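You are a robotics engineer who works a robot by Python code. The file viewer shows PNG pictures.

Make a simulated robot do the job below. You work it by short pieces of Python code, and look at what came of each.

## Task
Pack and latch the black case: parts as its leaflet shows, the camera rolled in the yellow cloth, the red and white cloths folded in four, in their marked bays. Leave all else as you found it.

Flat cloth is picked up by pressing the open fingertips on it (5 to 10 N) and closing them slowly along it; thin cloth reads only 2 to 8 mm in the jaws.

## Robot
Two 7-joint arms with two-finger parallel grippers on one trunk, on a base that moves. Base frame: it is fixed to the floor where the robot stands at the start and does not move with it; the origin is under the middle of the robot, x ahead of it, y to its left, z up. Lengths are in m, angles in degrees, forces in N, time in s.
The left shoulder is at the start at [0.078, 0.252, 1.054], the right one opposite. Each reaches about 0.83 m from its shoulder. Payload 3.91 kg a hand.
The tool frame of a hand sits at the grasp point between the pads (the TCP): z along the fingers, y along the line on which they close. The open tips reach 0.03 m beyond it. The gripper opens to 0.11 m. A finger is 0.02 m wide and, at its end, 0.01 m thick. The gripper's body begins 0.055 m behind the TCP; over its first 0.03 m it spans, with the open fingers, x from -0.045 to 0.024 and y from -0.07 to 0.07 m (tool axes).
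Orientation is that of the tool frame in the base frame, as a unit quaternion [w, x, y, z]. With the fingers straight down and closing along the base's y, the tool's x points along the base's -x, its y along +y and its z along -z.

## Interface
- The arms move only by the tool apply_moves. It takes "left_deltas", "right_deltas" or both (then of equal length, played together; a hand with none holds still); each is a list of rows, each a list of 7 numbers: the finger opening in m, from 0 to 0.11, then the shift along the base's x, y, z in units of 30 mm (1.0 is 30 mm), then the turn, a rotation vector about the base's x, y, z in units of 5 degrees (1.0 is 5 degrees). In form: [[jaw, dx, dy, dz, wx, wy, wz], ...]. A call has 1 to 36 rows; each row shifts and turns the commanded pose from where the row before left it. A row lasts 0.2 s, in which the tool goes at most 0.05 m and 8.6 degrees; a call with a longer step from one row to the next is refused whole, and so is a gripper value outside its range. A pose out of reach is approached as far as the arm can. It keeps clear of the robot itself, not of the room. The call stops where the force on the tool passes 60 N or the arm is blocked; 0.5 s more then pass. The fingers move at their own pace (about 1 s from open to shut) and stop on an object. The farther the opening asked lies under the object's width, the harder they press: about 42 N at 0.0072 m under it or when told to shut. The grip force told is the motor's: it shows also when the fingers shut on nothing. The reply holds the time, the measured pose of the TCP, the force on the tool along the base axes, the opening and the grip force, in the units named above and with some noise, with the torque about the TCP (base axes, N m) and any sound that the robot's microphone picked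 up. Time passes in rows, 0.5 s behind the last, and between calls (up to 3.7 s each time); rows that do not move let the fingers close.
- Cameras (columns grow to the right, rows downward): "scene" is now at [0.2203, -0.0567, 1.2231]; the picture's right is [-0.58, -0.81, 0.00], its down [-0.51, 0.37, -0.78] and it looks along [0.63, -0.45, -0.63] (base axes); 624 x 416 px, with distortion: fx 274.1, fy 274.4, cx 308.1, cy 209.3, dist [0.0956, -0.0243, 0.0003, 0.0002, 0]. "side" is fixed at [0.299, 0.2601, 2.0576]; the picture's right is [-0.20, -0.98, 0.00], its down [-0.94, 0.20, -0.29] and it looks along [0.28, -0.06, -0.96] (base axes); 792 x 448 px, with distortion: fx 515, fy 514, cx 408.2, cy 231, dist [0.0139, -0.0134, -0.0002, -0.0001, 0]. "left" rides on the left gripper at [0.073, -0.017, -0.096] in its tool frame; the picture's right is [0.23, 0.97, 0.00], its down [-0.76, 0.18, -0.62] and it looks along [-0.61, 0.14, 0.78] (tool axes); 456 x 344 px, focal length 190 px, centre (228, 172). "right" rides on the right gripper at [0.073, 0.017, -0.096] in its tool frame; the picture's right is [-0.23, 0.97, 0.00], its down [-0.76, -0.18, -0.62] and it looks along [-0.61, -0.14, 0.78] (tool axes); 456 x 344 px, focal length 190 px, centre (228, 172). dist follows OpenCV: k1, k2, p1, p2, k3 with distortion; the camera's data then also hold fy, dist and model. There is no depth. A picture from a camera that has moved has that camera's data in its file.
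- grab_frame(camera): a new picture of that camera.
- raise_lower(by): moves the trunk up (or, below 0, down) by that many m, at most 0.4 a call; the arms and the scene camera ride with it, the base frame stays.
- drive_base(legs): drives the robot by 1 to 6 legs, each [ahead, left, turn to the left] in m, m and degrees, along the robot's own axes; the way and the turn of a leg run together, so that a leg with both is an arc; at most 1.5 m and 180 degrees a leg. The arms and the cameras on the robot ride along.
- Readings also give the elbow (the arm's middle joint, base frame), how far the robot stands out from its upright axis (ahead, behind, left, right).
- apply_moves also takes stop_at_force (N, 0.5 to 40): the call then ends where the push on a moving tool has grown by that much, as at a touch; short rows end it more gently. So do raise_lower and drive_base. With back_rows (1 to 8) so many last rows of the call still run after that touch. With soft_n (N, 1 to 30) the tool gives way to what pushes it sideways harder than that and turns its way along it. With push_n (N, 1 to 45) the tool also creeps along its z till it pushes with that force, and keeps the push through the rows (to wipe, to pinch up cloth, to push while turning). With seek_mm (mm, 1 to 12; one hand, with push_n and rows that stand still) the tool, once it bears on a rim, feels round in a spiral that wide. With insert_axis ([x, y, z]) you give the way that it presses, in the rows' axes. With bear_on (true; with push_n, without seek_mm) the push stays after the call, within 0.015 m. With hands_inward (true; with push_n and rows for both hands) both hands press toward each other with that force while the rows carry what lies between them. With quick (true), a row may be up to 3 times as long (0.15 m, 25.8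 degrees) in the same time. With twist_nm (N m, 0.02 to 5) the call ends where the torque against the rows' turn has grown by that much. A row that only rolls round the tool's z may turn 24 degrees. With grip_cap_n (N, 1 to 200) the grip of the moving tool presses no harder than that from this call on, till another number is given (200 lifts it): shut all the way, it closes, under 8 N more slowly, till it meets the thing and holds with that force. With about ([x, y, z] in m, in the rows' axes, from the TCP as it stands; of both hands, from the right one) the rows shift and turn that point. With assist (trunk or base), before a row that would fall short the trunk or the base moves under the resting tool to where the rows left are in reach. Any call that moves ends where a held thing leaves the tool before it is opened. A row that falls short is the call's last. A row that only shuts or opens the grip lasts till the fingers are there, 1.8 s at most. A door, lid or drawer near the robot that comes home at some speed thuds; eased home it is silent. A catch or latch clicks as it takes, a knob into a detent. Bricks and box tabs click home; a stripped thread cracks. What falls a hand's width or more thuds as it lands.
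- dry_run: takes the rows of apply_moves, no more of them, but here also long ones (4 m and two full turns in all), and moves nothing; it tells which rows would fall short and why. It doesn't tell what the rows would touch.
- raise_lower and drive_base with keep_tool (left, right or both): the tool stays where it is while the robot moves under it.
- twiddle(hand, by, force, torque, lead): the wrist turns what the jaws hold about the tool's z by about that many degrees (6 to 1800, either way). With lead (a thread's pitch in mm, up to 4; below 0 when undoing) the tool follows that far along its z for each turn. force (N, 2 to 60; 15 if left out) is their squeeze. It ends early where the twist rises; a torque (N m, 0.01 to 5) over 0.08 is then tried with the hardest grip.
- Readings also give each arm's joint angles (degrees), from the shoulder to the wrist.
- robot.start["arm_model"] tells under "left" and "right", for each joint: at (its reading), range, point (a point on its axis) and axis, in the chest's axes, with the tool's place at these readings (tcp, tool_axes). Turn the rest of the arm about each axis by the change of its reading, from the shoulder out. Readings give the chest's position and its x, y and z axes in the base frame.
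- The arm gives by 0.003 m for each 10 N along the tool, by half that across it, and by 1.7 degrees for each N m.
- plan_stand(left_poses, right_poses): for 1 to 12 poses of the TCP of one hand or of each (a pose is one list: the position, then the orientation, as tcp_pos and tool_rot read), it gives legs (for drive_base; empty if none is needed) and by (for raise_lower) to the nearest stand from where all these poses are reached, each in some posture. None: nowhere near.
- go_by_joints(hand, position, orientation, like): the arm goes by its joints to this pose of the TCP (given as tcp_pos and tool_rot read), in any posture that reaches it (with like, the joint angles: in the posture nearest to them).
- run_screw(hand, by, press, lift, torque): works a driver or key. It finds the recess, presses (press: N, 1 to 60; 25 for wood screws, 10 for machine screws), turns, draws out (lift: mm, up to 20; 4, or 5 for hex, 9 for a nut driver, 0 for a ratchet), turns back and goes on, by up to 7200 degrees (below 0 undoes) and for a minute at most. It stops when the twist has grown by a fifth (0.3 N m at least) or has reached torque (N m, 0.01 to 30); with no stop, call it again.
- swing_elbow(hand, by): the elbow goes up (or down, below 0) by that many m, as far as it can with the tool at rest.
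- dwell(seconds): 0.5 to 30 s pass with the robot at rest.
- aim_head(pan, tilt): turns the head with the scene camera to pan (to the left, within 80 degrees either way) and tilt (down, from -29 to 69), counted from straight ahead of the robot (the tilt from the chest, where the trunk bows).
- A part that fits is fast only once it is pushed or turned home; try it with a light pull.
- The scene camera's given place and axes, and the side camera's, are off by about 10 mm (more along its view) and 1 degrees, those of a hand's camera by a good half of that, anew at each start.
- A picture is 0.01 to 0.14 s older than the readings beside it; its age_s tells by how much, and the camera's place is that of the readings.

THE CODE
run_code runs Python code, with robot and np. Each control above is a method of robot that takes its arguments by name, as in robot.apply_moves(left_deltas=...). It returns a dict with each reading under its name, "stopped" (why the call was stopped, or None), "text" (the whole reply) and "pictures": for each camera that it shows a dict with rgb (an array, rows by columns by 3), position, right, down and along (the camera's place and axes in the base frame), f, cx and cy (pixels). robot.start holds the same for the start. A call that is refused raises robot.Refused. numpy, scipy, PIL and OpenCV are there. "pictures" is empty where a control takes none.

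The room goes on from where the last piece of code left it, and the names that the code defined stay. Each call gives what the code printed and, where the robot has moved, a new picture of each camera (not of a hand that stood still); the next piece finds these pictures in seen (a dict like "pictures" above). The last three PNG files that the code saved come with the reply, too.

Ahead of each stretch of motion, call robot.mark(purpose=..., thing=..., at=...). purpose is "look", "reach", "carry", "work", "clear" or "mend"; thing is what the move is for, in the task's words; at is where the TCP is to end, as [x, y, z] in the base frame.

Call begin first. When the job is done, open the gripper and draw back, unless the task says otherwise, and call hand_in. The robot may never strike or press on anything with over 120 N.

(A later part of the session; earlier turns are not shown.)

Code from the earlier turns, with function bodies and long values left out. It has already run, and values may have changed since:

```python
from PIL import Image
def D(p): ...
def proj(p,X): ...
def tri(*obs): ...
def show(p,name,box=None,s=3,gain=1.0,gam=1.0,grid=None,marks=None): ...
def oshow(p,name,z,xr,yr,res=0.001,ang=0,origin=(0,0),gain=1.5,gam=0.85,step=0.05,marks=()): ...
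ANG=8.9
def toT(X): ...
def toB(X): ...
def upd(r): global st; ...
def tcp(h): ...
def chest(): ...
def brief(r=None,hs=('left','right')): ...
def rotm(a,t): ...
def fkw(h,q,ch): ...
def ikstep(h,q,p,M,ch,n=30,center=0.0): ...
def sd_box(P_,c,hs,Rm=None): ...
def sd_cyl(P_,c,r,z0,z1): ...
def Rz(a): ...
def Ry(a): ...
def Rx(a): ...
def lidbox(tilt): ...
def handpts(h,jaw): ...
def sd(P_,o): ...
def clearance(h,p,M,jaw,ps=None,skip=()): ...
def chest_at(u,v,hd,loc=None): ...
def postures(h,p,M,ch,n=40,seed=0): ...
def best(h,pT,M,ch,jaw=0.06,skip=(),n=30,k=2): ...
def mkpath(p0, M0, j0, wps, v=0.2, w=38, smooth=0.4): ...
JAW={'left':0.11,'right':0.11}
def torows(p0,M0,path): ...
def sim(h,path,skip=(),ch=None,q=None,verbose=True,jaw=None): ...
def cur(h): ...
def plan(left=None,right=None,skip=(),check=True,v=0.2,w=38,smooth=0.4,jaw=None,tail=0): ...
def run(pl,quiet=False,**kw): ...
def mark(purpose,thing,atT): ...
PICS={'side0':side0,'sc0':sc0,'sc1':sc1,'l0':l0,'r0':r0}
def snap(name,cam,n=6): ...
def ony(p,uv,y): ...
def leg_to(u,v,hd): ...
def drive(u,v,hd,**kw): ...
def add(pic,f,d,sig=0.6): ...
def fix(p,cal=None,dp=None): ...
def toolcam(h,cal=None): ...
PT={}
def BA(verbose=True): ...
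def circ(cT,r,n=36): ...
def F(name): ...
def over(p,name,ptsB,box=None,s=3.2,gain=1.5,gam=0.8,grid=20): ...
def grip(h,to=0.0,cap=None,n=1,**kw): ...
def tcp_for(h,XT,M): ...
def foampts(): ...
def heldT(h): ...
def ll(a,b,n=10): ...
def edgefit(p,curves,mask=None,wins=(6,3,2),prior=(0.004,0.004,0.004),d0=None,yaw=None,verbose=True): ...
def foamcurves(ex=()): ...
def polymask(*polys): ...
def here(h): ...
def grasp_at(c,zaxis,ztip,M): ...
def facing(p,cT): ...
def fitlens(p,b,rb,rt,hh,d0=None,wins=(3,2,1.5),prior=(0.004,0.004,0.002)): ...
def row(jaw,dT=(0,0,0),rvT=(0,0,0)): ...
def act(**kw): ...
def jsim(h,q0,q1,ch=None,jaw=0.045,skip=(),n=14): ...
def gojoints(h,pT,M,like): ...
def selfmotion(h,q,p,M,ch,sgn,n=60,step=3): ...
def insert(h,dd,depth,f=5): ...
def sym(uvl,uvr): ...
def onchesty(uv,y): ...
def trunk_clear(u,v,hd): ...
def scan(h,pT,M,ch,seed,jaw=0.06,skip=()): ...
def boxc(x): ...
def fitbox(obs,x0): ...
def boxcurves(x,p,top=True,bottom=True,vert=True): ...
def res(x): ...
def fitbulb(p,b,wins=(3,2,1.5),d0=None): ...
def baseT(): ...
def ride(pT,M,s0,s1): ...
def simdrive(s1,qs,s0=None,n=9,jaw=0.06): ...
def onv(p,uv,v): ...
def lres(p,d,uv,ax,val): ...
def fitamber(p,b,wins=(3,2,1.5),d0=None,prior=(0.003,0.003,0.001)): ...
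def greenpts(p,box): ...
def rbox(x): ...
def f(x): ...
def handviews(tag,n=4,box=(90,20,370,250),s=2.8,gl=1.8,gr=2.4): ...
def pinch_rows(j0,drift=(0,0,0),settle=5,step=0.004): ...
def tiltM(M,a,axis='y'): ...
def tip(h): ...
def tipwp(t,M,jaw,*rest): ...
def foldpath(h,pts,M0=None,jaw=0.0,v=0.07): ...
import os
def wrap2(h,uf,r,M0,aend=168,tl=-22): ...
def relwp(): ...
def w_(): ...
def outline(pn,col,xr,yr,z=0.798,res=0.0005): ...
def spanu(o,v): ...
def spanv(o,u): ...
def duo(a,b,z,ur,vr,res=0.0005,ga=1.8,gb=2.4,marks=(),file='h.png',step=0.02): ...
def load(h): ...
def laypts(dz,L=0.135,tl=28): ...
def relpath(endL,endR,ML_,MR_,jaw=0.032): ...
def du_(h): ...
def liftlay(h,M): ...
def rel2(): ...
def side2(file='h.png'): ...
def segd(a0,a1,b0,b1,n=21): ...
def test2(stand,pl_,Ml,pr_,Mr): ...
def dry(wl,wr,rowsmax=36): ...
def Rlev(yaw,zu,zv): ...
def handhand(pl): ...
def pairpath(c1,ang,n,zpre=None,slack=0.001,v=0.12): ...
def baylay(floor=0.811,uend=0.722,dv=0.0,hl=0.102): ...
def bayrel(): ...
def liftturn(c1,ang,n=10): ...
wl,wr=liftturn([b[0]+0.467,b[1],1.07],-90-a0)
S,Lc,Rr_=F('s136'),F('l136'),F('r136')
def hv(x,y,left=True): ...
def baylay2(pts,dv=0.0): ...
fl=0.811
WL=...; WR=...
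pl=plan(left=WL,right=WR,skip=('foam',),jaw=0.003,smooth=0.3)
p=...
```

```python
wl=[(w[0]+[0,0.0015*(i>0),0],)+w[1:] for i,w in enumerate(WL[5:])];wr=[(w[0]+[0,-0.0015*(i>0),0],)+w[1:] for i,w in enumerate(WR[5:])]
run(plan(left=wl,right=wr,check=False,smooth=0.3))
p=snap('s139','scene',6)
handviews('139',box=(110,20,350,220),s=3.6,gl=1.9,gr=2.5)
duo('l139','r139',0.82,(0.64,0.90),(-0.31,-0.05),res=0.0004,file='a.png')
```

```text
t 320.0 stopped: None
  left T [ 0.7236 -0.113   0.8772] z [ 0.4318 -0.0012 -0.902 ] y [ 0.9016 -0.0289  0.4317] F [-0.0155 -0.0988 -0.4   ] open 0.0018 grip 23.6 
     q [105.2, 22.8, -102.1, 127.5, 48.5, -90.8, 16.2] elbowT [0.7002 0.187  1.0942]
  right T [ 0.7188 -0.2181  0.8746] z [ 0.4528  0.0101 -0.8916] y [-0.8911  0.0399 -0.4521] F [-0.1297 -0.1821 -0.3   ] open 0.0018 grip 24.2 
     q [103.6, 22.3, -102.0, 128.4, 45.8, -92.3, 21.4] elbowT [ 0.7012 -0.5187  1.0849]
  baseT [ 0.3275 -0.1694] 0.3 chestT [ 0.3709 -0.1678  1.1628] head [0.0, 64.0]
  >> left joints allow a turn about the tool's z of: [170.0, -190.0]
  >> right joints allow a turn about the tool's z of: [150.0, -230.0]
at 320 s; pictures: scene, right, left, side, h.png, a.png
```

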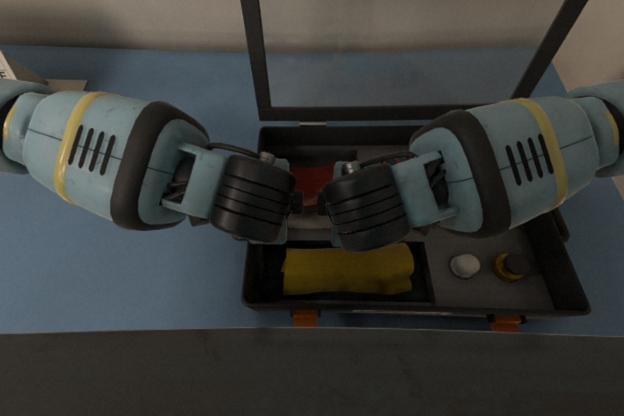

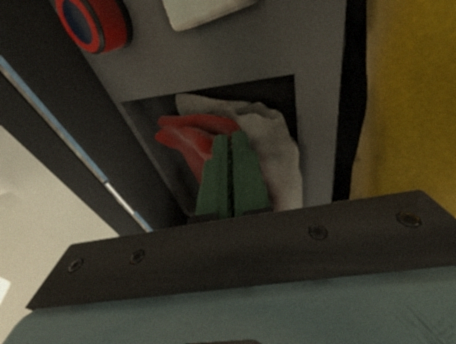

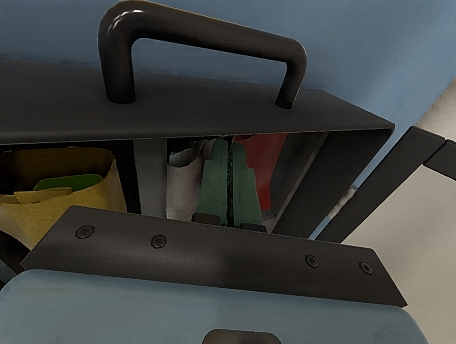

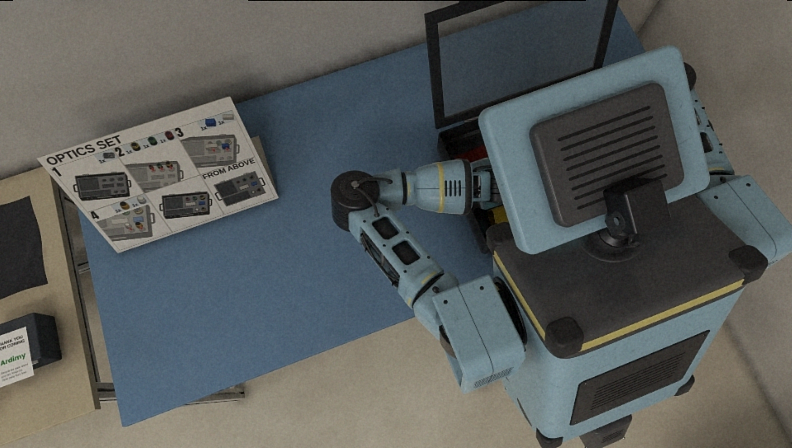

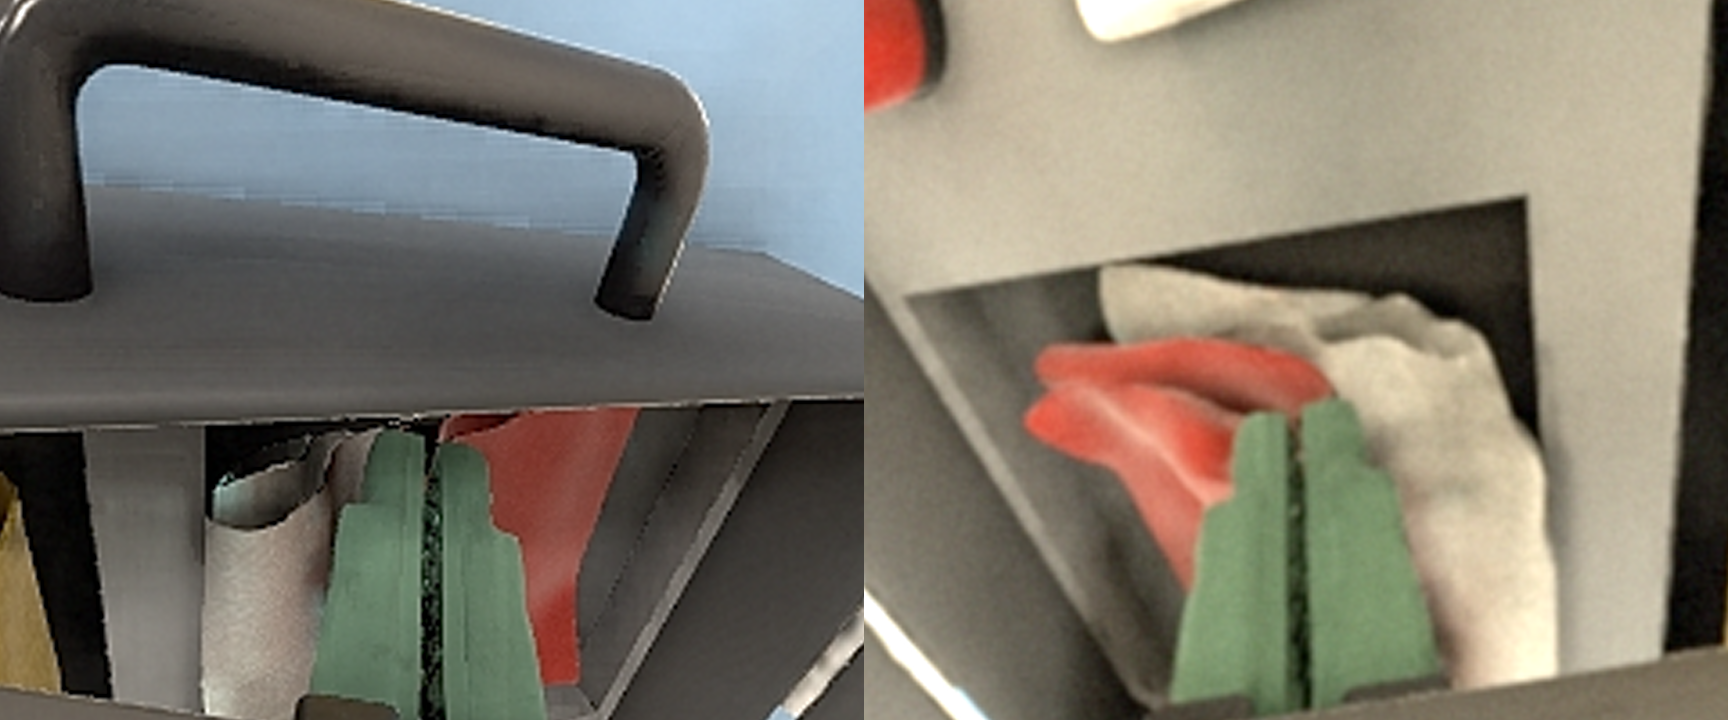

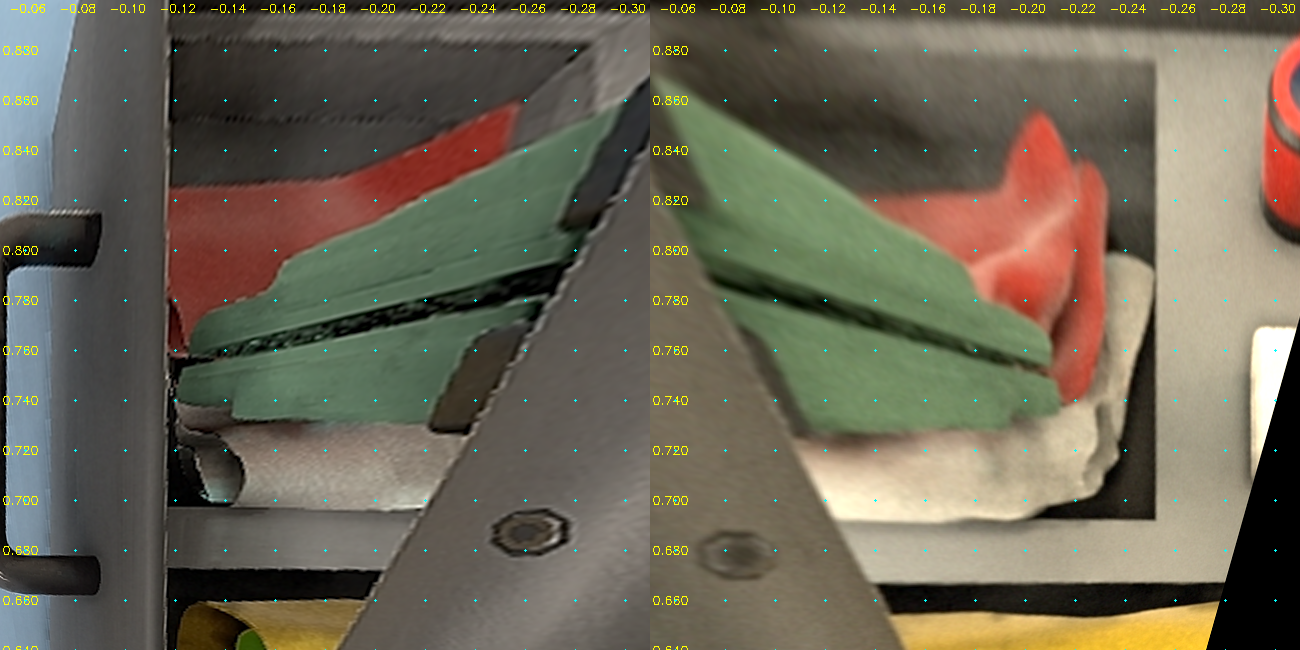

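```python
for n,p in PICS.items():
    if p['cam'] not in('scene','side'):continue
    q=F(n);uv=proj(q,toB([0.995,-0.30,1.195]))
    uv=np.ravel(uv)
    if 0<uv[0]<q['rgb'].shape[1] and 0<uv[1]<q['rgb'].shape[0] and (toB([0.995,-0.30,1.195])-q['position'])@q['along']>0:print(n,uv.round(0),np.round(toT(q['position']),2))
print({k:np.round(v,4) for k,v in PT.items()} if isinstance(PT,dict) else PT)
```

```text
s108 [505.  84.] [0.46 0.4  1.28]
s111 [508.  83.] [0.46 0.4  1.28]
s112 [504.  85.] [0.46 0.4  1.28]
{'Atop': array([ 0.8166, -0.5735,  0.8475]), 'Gtop': array([ 0.7127, -0.55  ,  0.8518]), 'Rtop': array([0.9848, 0.3474, 0.8415]), 'Wtop': array([0.7101, 0.657 , 0.8435]), 'Ytop': array([0.9894, 0.1174, 0.857 ]), 'camFR': array([ 0.7189, -0.2515,  0.8326]), 'cloNR': array([ 0.7276, -0.1493,  0.8332]), 'hA': array([ 0.6953, -0.3731,  0.8333]), 'hG': array([ 0.8647, -0.259 ,  0.8332]), 'hR': array([ 0.8533, -0.1871,  0.833 ]), 'hW': array([ 0.6852, -0.3068,  0.8332]), 'hY': array([ 0.877 , -0.3382,  0.8332]), 'lidBL': array([0.8888, 0.064 , 0.8889]), 'lidBR': array([ 0.9564, -0.3876,  0.8916]), 'pTFL': array([ 1.1773, -0.2605,  0.8345]), 'pTFR': array([ 1.1322, -0.3481,  0.8345]), 'pTNL': array([ 1.1379, -0.2396,  0.8344]), 'pTNR': array([ 1.0916, -0.3288,  0.8343]), 'powFL': array([ 0.7899, -0.1761,  0.8332]), 'powFR': array([ 0.8042, -0.2767,  0.8331]), 'powNL': array([ 0.7436, -0.1834,  0.8329]), 'powNR': array([ 0.7591, -0.2829,  0.8333]), 'rcFL': array([0.6726, 0.6255, 0.7974]), 'rcFR': array([0.6974, 0.3778, 0.7971]), 'rcNL': array([0.4219, 0.6016, 0.7974]), 'rcNR': array([0.4484, 0.3555, 0.7971]), 'tFR': array([ 1.2936, -0.5467,  0.7973]), 'tNR': array([ 0.5884, -0.6551,  0.7972]), 'trigFL': array([ 0.8078, -0.3121,  0.8331]), 'trigFR': array([ 0.8157, -0.3688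,  0.8331]), 'trigNL': array([ 0.767 , -0.3177,  0.8334]), 'trigNR': array([ 0.7754, -0.3744,  0.8334]), 'wcFR': array([0.6725, 0.6775, 0.7974]), 'ycFL': array([0.7541, 0.3406, 0.7977]), 'ycFR': array([0.7804, 0.1323, 0.7976]), 'ycNL': array([0.4872, 0.3062, 0.7974]), 'ycNR': array([0.5152, 0.0986, 0.7975])}
at 320 s; pictures: none, as the robot has not moved
```

```python
show(PICS['side0'],'a.png',(410,0,680,140),5,gain=1.8,gam=0.8,grid=20)
show(PICS['sc7'],'b.png',(0,0,624,200),2.6,gain=1.8,gam=0.8,grid=40)
ims=[]
for n,box in(('s137',(275,285,345,340)),('s137',(475,290,545,345)),('s107',(465,255,535,330)),('l137',(0,45,70,115)),('r106',(310,110,400,190)),('l132',(0,80,70,160))):
    show(PICS[n],'t1.png',box,7,gain=2.0,gam=0.8);ims.append(Image.open('t1.png').copy())
W=Image.new('RGB',(1650,1120))
for i,im in enumerate(ims):W.paste(im,((i%3)*530,(i//3)*550))
W.save('c.png');os.remove('t1.png')
```

```text
at 320 s; pictures: a.png, b.png, c.png
```

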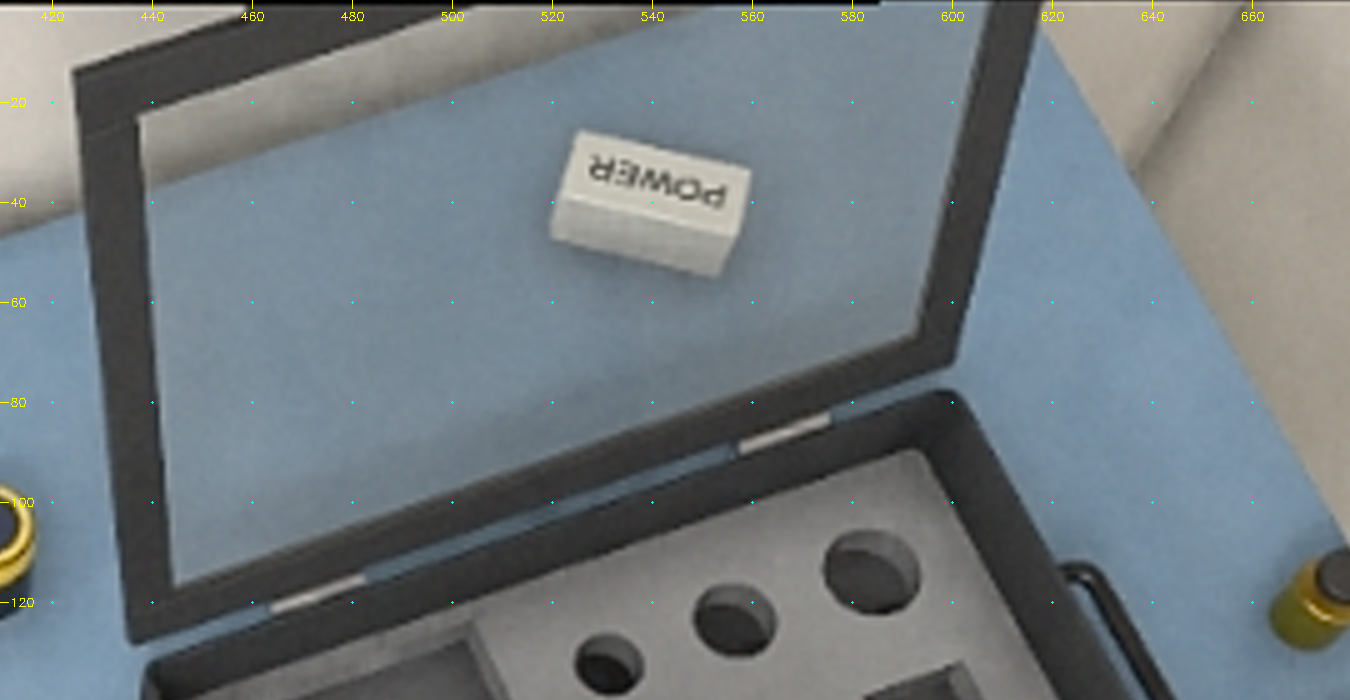

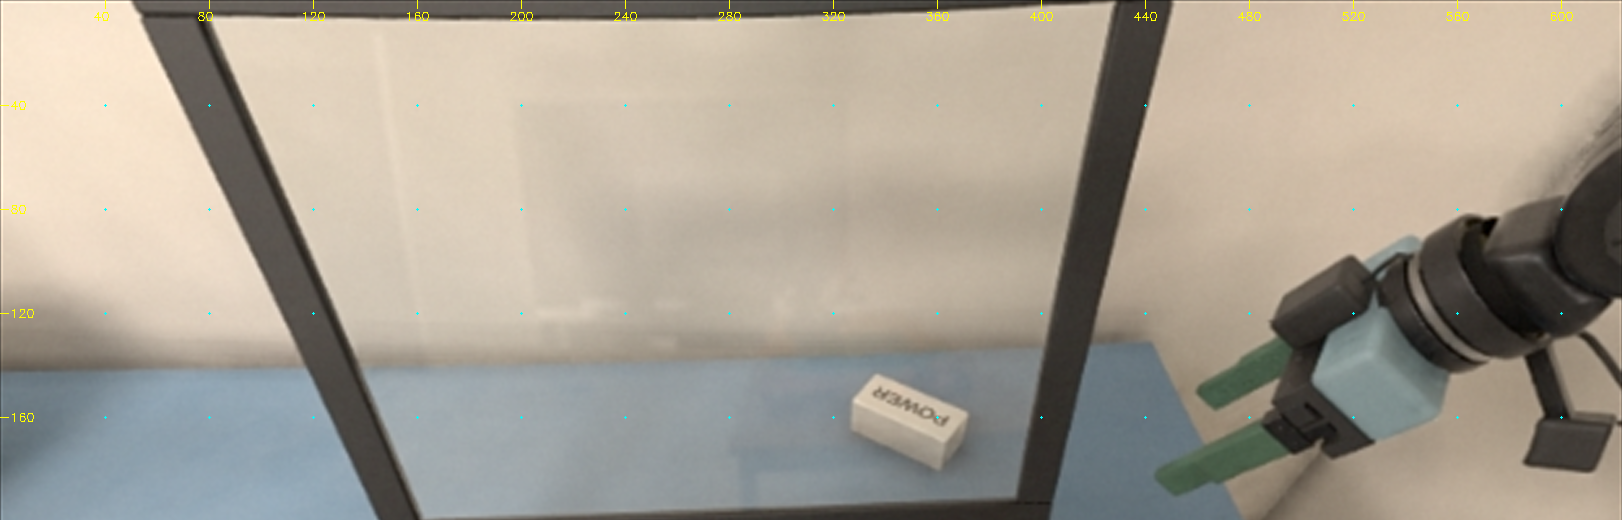

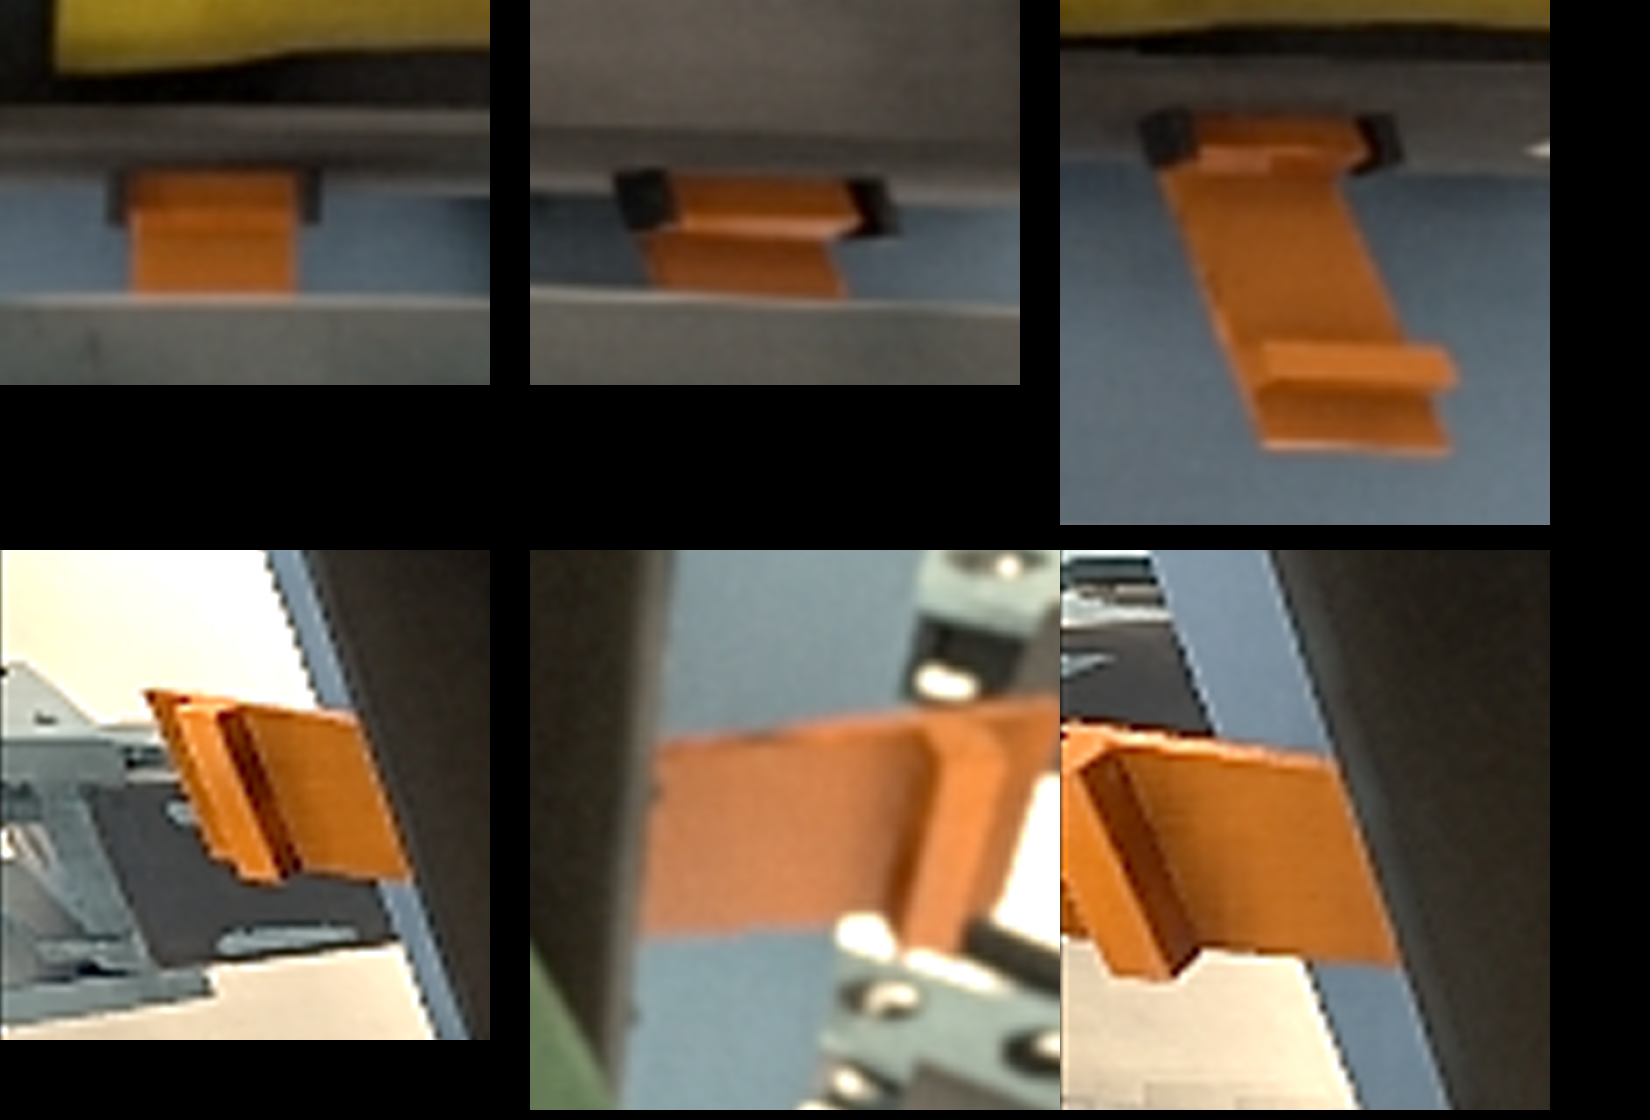

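```python
def bayrel2():
    out=[]
    for h,dv,e in(('left',0.012,[0.72,0.03,1.0]),('right',-0.012,[0.70,-0.40,1.0])):
        t=tip(h);M0=cur(h)[1]
        out.append([tipwp(t+[-0.008,dv*0.6,0.022],M0,0.022,0.05),tipwp(t+[-0.008,dv*1.5,0.085],tiltM(M0,10),0.03,0.12),(np.array(e),tiltM(M0,15),0.04,0.18)])
    return out
JAW['left']=JAW['right']=0.016
wl,wr=bayrel2()
pl=plan(left=wl,right=wr,skip=('foam',))
if 'every row' in robot.dry_run(**pl[0])['text']:
    mark('clear','red cloth',wl[-1][0])
    act(left_deltas=[row(0.016)],right_deltas=[row(0.016)])
    wl,wr=bayrel2()
    run(plan(left=wl,right=wr,check=False))
    p=snap('s140','scene',8)
    show(p,'a.png',(230,120,440,310),5.5,gain=1.9,gam=0.85)
    oshow(F('s140'),'b.png',0.822,(0.56,0.89),(-0.38,-0.06),0.0004,ANG,step=0.02,gain=1.9)
```

```text
left rows 12 ikerr 0.0000 margin 9 q [120.  52. -88. 135.  85. -90. -10.] elbow [0.61 0.33 1.17] 
   clear [(0.015, 'wL', 'finger', 3), (0.02, 'wL', 'hand', 0), (0.024, 'hL', 'finger', 2), (0.048, 'cam', 'hand', 0), (0.049, 'table', 'finger', 0)]
right rows 12 ikerr 0.0000 margin 3 q [119.  62. -87. 141.  84. -90.  -9.] elbow [ 0.57 -0.7   1.17] 
   clear [(0.043, 'cam', 'hand', 0), (0.044, 'cam', 'finger', 1), (0.046, 'table', 'finger', 0), (0.061, 'wF', 'hand', 0), (0.066, 'Pin', 'finger', 2)]
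dry: every row is in reach
t 320.6 stopped: None
  left T [ 0.7237 -0.113   0.8772] z [ 0.4321 -0.0008 -0.9018] y [ 0.9015 -0.0274  0.4319] F [-0.1821  0.1297 -0.3   ] open 0.0158 grip 0.0 
     q [105.2, 22.8, -102.0, 127.5, 48.5, -90.8, 16.2] elbowT [0.7002 0.187  1.0942]
  right T [ 0.7188 -0.218   0.8746] z [ 0.4528  0.0101 -0.8916] y [-0.8911  0.0399 -0.4521] F [-0.1452 -0.2809 -0.2   ] open 0.0158 grip 0.1 
     q [103.6, 22.3, -102.0, 128.4, 45.8, -92.3, 21.3] elbowT [ 0.7012 -0.5187  1.0849]
  baseT [ 0.3275 -0.1694] 0.3 chestT [ 0.3709 -0.1678  1.1629] head [0.0, 64.0]
  >> left joints allow a turn about the tool's z of: [170.0, -190.0]
  >> right joints allow a turn about the tool's z of: [150.0, -230.0]
t 323.5 stopped: None
  left T [0.719  0.0309 1.0001] z [ 0.1876 -0.0049 -0.9822] y [ 0.9817 -0.0312  0.1877] F [-0.2654  0.244  -0.2   ] open 0.0398 grip 0.1 
     q [117.3, 52.8, -84.9, 135.0, 84.9, -92.0, -10.0] elbowT [0.6138 0.3319 1.163 ]
  right T [ 0.6996 -0.4     1.0003] z [ 0.2141  0.0088 -0.9768] y [-0.9761  0.0396 -0.2136] F [0.  0.  0.1] open 0.0398 grip 0.1 
     q [116.3, 61.5, -83.5, 140.8, 84.2, -91.5, -8.7] elbowT [ 0.5751 -0.6974  1.16  ]
  baseT [ 0.3275 -0.1694] 0.3 chestT [ 0.3713 -0.168   1.1614] head [0.0, 64.0]
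  >> left joints allow a turn about the tool's z of: [160.0, -180.0]
  >> right joints allow a turn about the tool's z of: [180.0, -160.0]
at 324 s; pictures: scene, right, left, side, a.png, b.png
```

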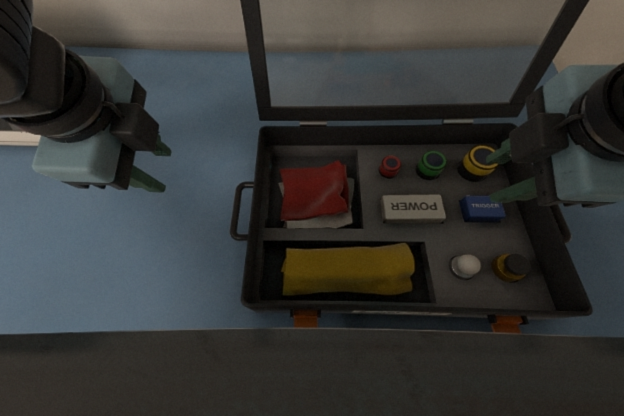

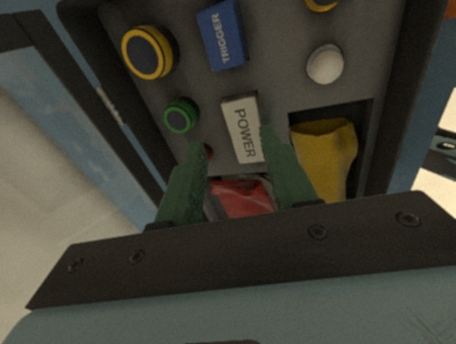

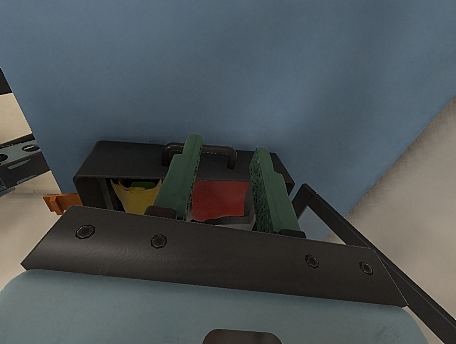

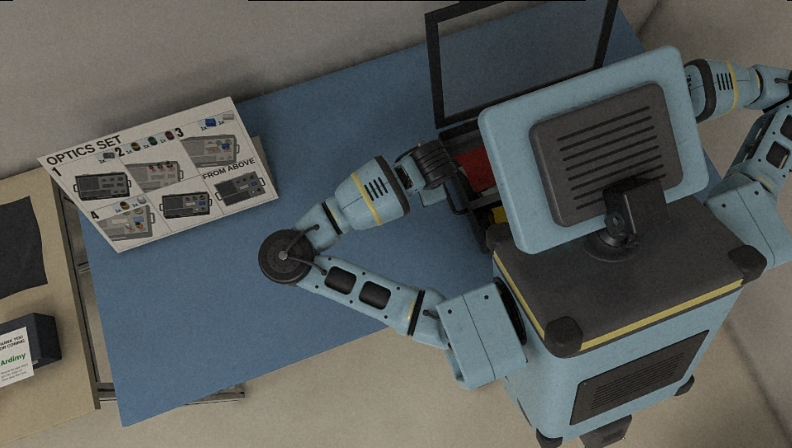

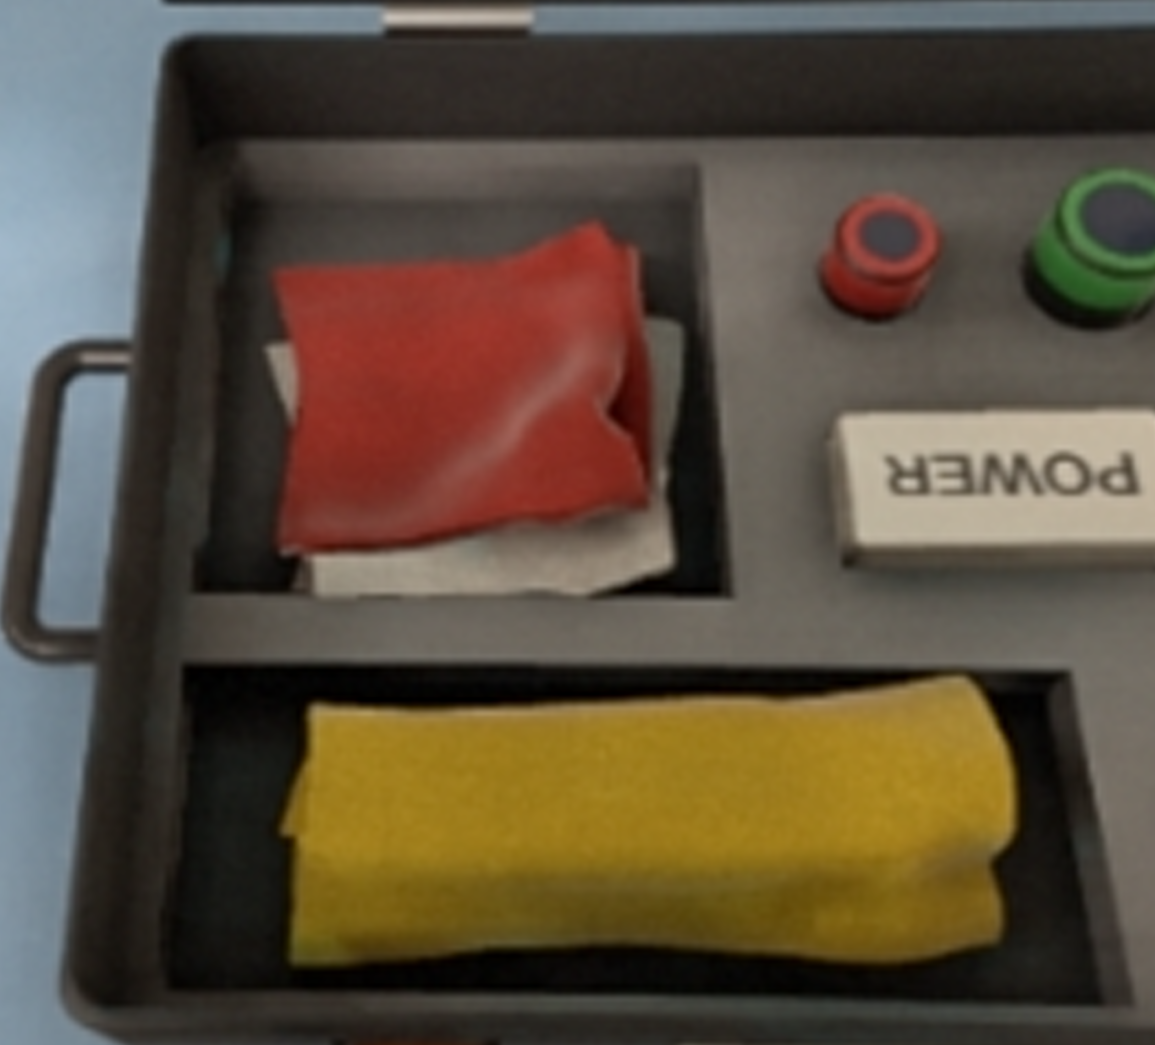

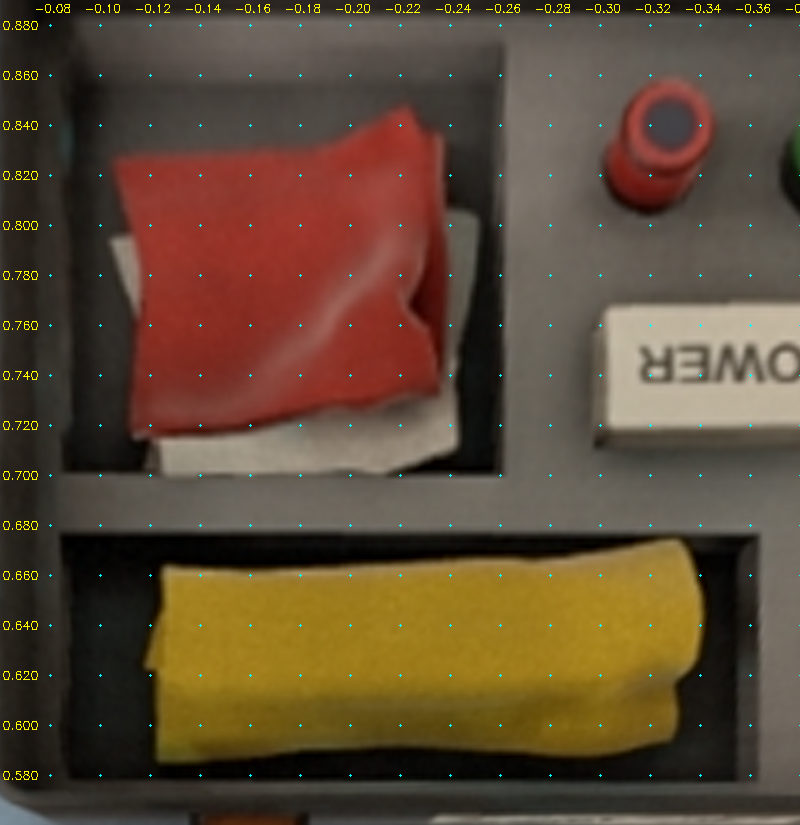

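```python
l=snap('l140','left',10);r_=snap('r140','right',12);sd_=snap('side140','side',10)
show(l,'a.png',(180,165,270,235),11,gain=2.2,gam=0.8,grid=10);show(r_,'b.png',(195,165,290,225),11,gain=2.6,gam=0.8,grid=10)
show(PICS['s140'],'c.png',(270,150,365,235),11,gain=2.2,gam=0.8,grid=10)
```

```text
at 324 s; pictures: a.png, b.png, c.png
```

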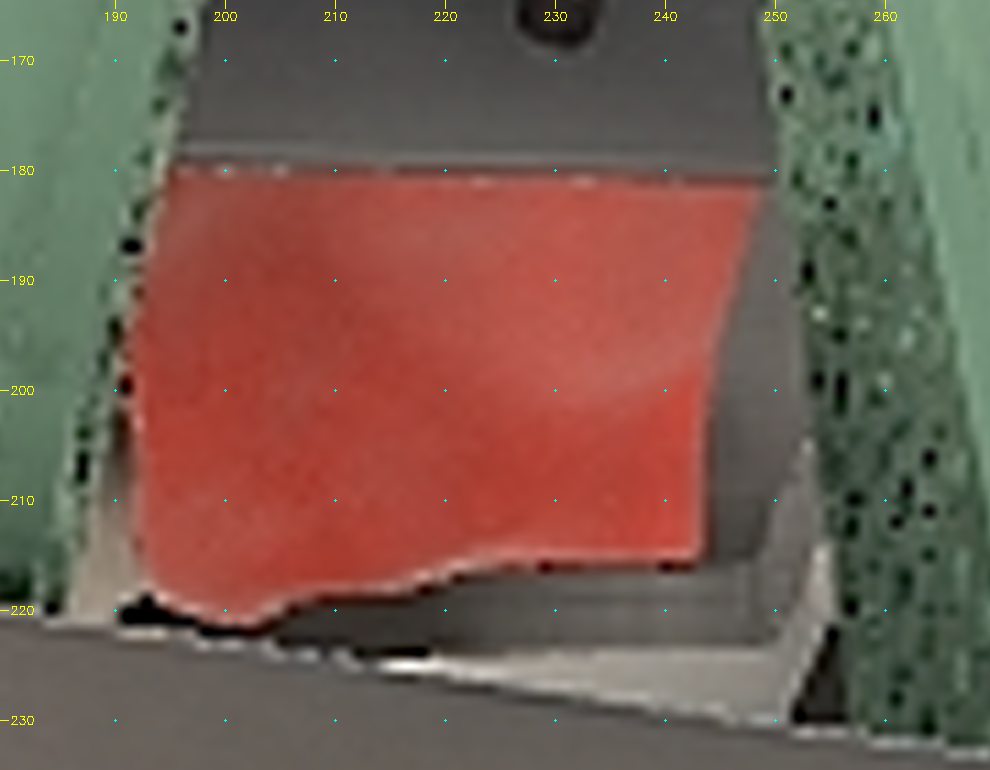

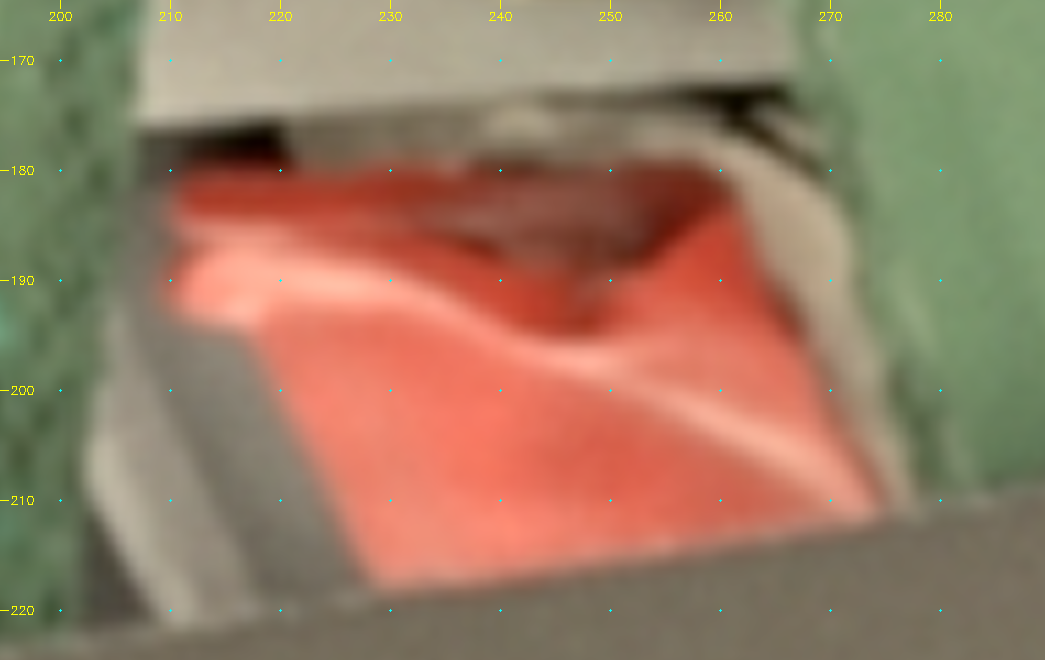

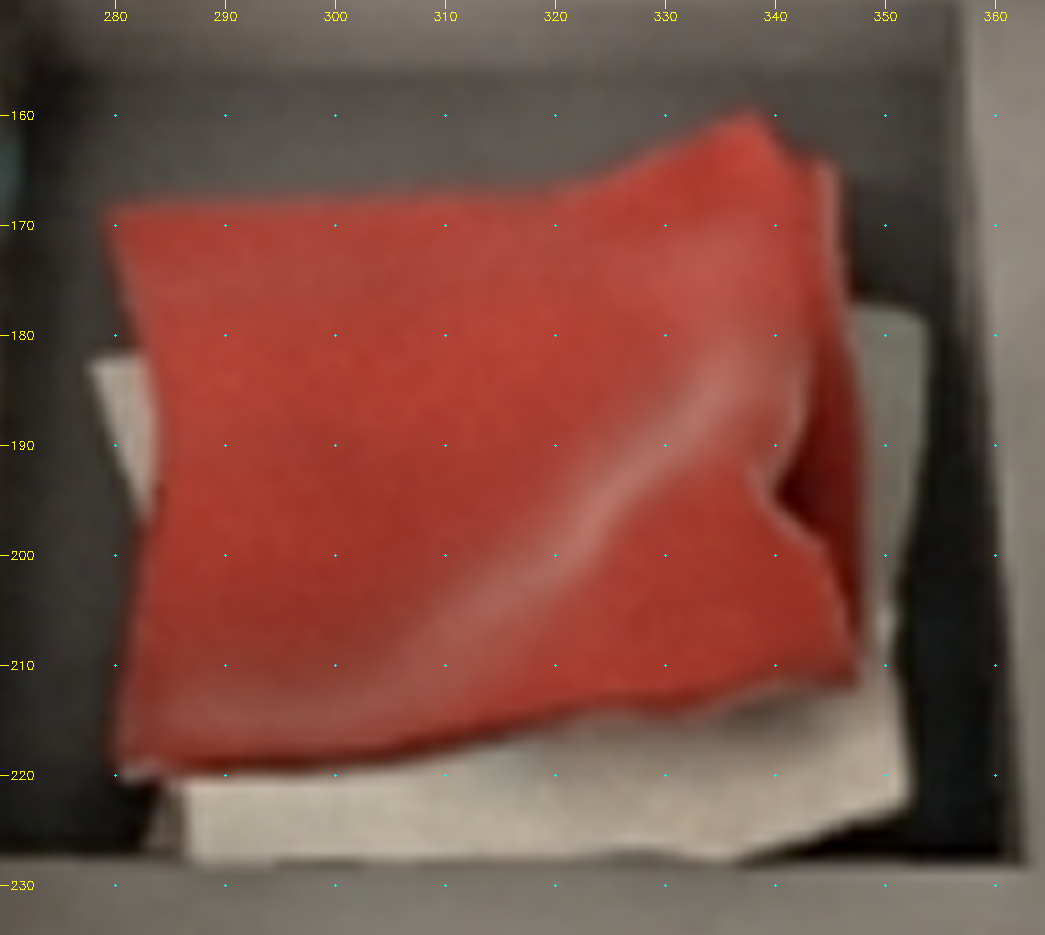

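```python
S,Lc,Rr_=F('s140'),F('l140'),F('r140')
for nm,obs in dict(farR=((S,(338,159.8)),(Lc,(243,215.5))),farR2=((S,(338,159.8)),(Rr_,(210.5,191))),kink=((S,(339,194)),(Rr_,(247,195))),kinkL=((S,(339,194)),(Lc,(208,219))),nearR=((S,(347.5,211.5)),(Rr_,(261,181.5))),nearR2=((S,(347.5,211.5)),(Lc,(193,218)))).items():
    X,e=tri(*obs);print(nm,np.round(toT(X),4),e)
mark('look','lid of the black case',here('left'))
upd(robot.aim_head(pan=-12,tilt=28))
p=snap('s141','scene',8)
show(p,'a.png',(60,60,560,260),3.4,gain=1.8,gam=0.8,grid=20)
```

```text
farR [ 0.8329 -0.2203  0.842 ] [0.0003, 0.0003]
farR2 [ 0.8284 -0.22    0.8443] [0.0025, 0.0025]
kink [ 0.7506 -0.2178  0.8556] [0.0006, 0.0006]
kinkL [ 0.7535 -0.2183  0.8504] [0.0004, 0.0004]
nearR [ 0.7239 -0.2334  0.8388] [0.001, 0.001]
nearR2 [ 0.725  -0.2333  0.8363] [0.0012, 0.0012]
at 325 s; pictures: scene, side, a.png
```

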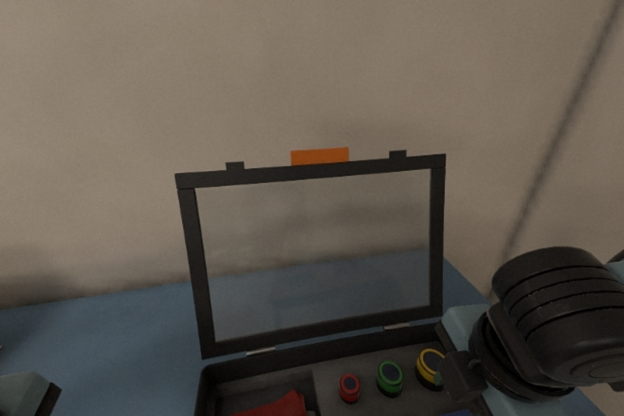

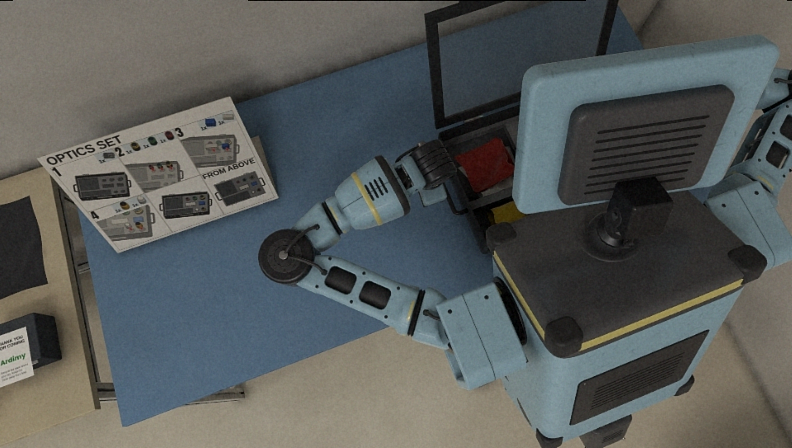

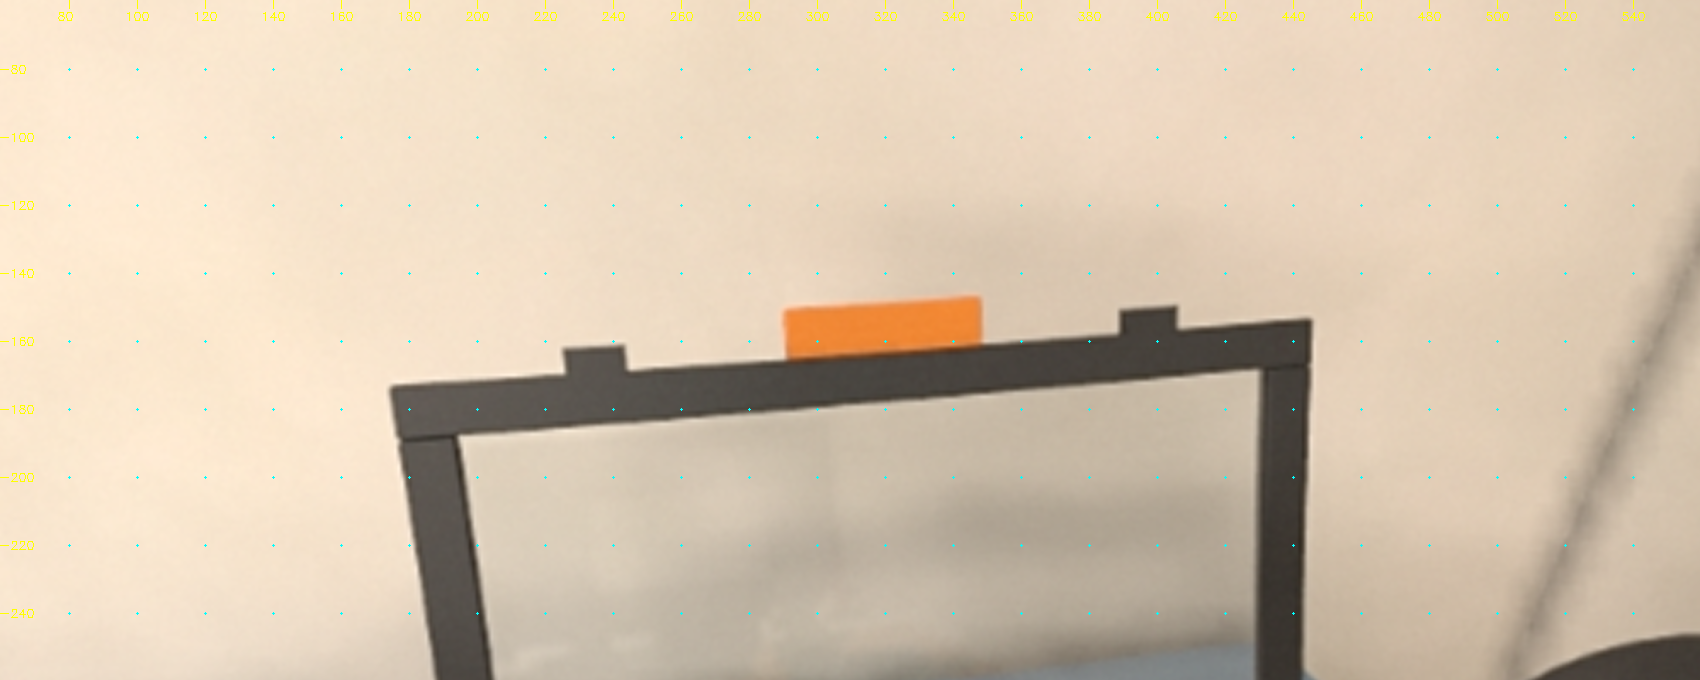

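```python
S=F('s141');sp=F('side0')
show(PICS['s141'],'a.png',(280,135,360,180),14,gain=1.8,gam=0.8,grid=10)
show(PICS['s141'],'b.png',(190,300,460,380),6,gain=2.2,gam=0.8,grid=10)
show(PICS['s141'],'c.png',(165,150,255,200),13,gain=1.8,gam=0.8,grid=10)
X,e=tri((S,(174.6,173.3)),(sp,(424,13.8)));print('TL',np.round(toT(X),4),e)
X,e=tri((S,(194.3,187.6)),(sp,(437.5,22.6)));print('winTL',np.round(toT(X),4),e)
```

```text
TL [ 0.9889 -0.0732  1.1925] [0.0007, 0.0007]
winTL [ 0.9753 -0.0984  1.172 ] [0.0014, 0.0014]
at 325 s; pictures: a.png, b.png, c.png
```

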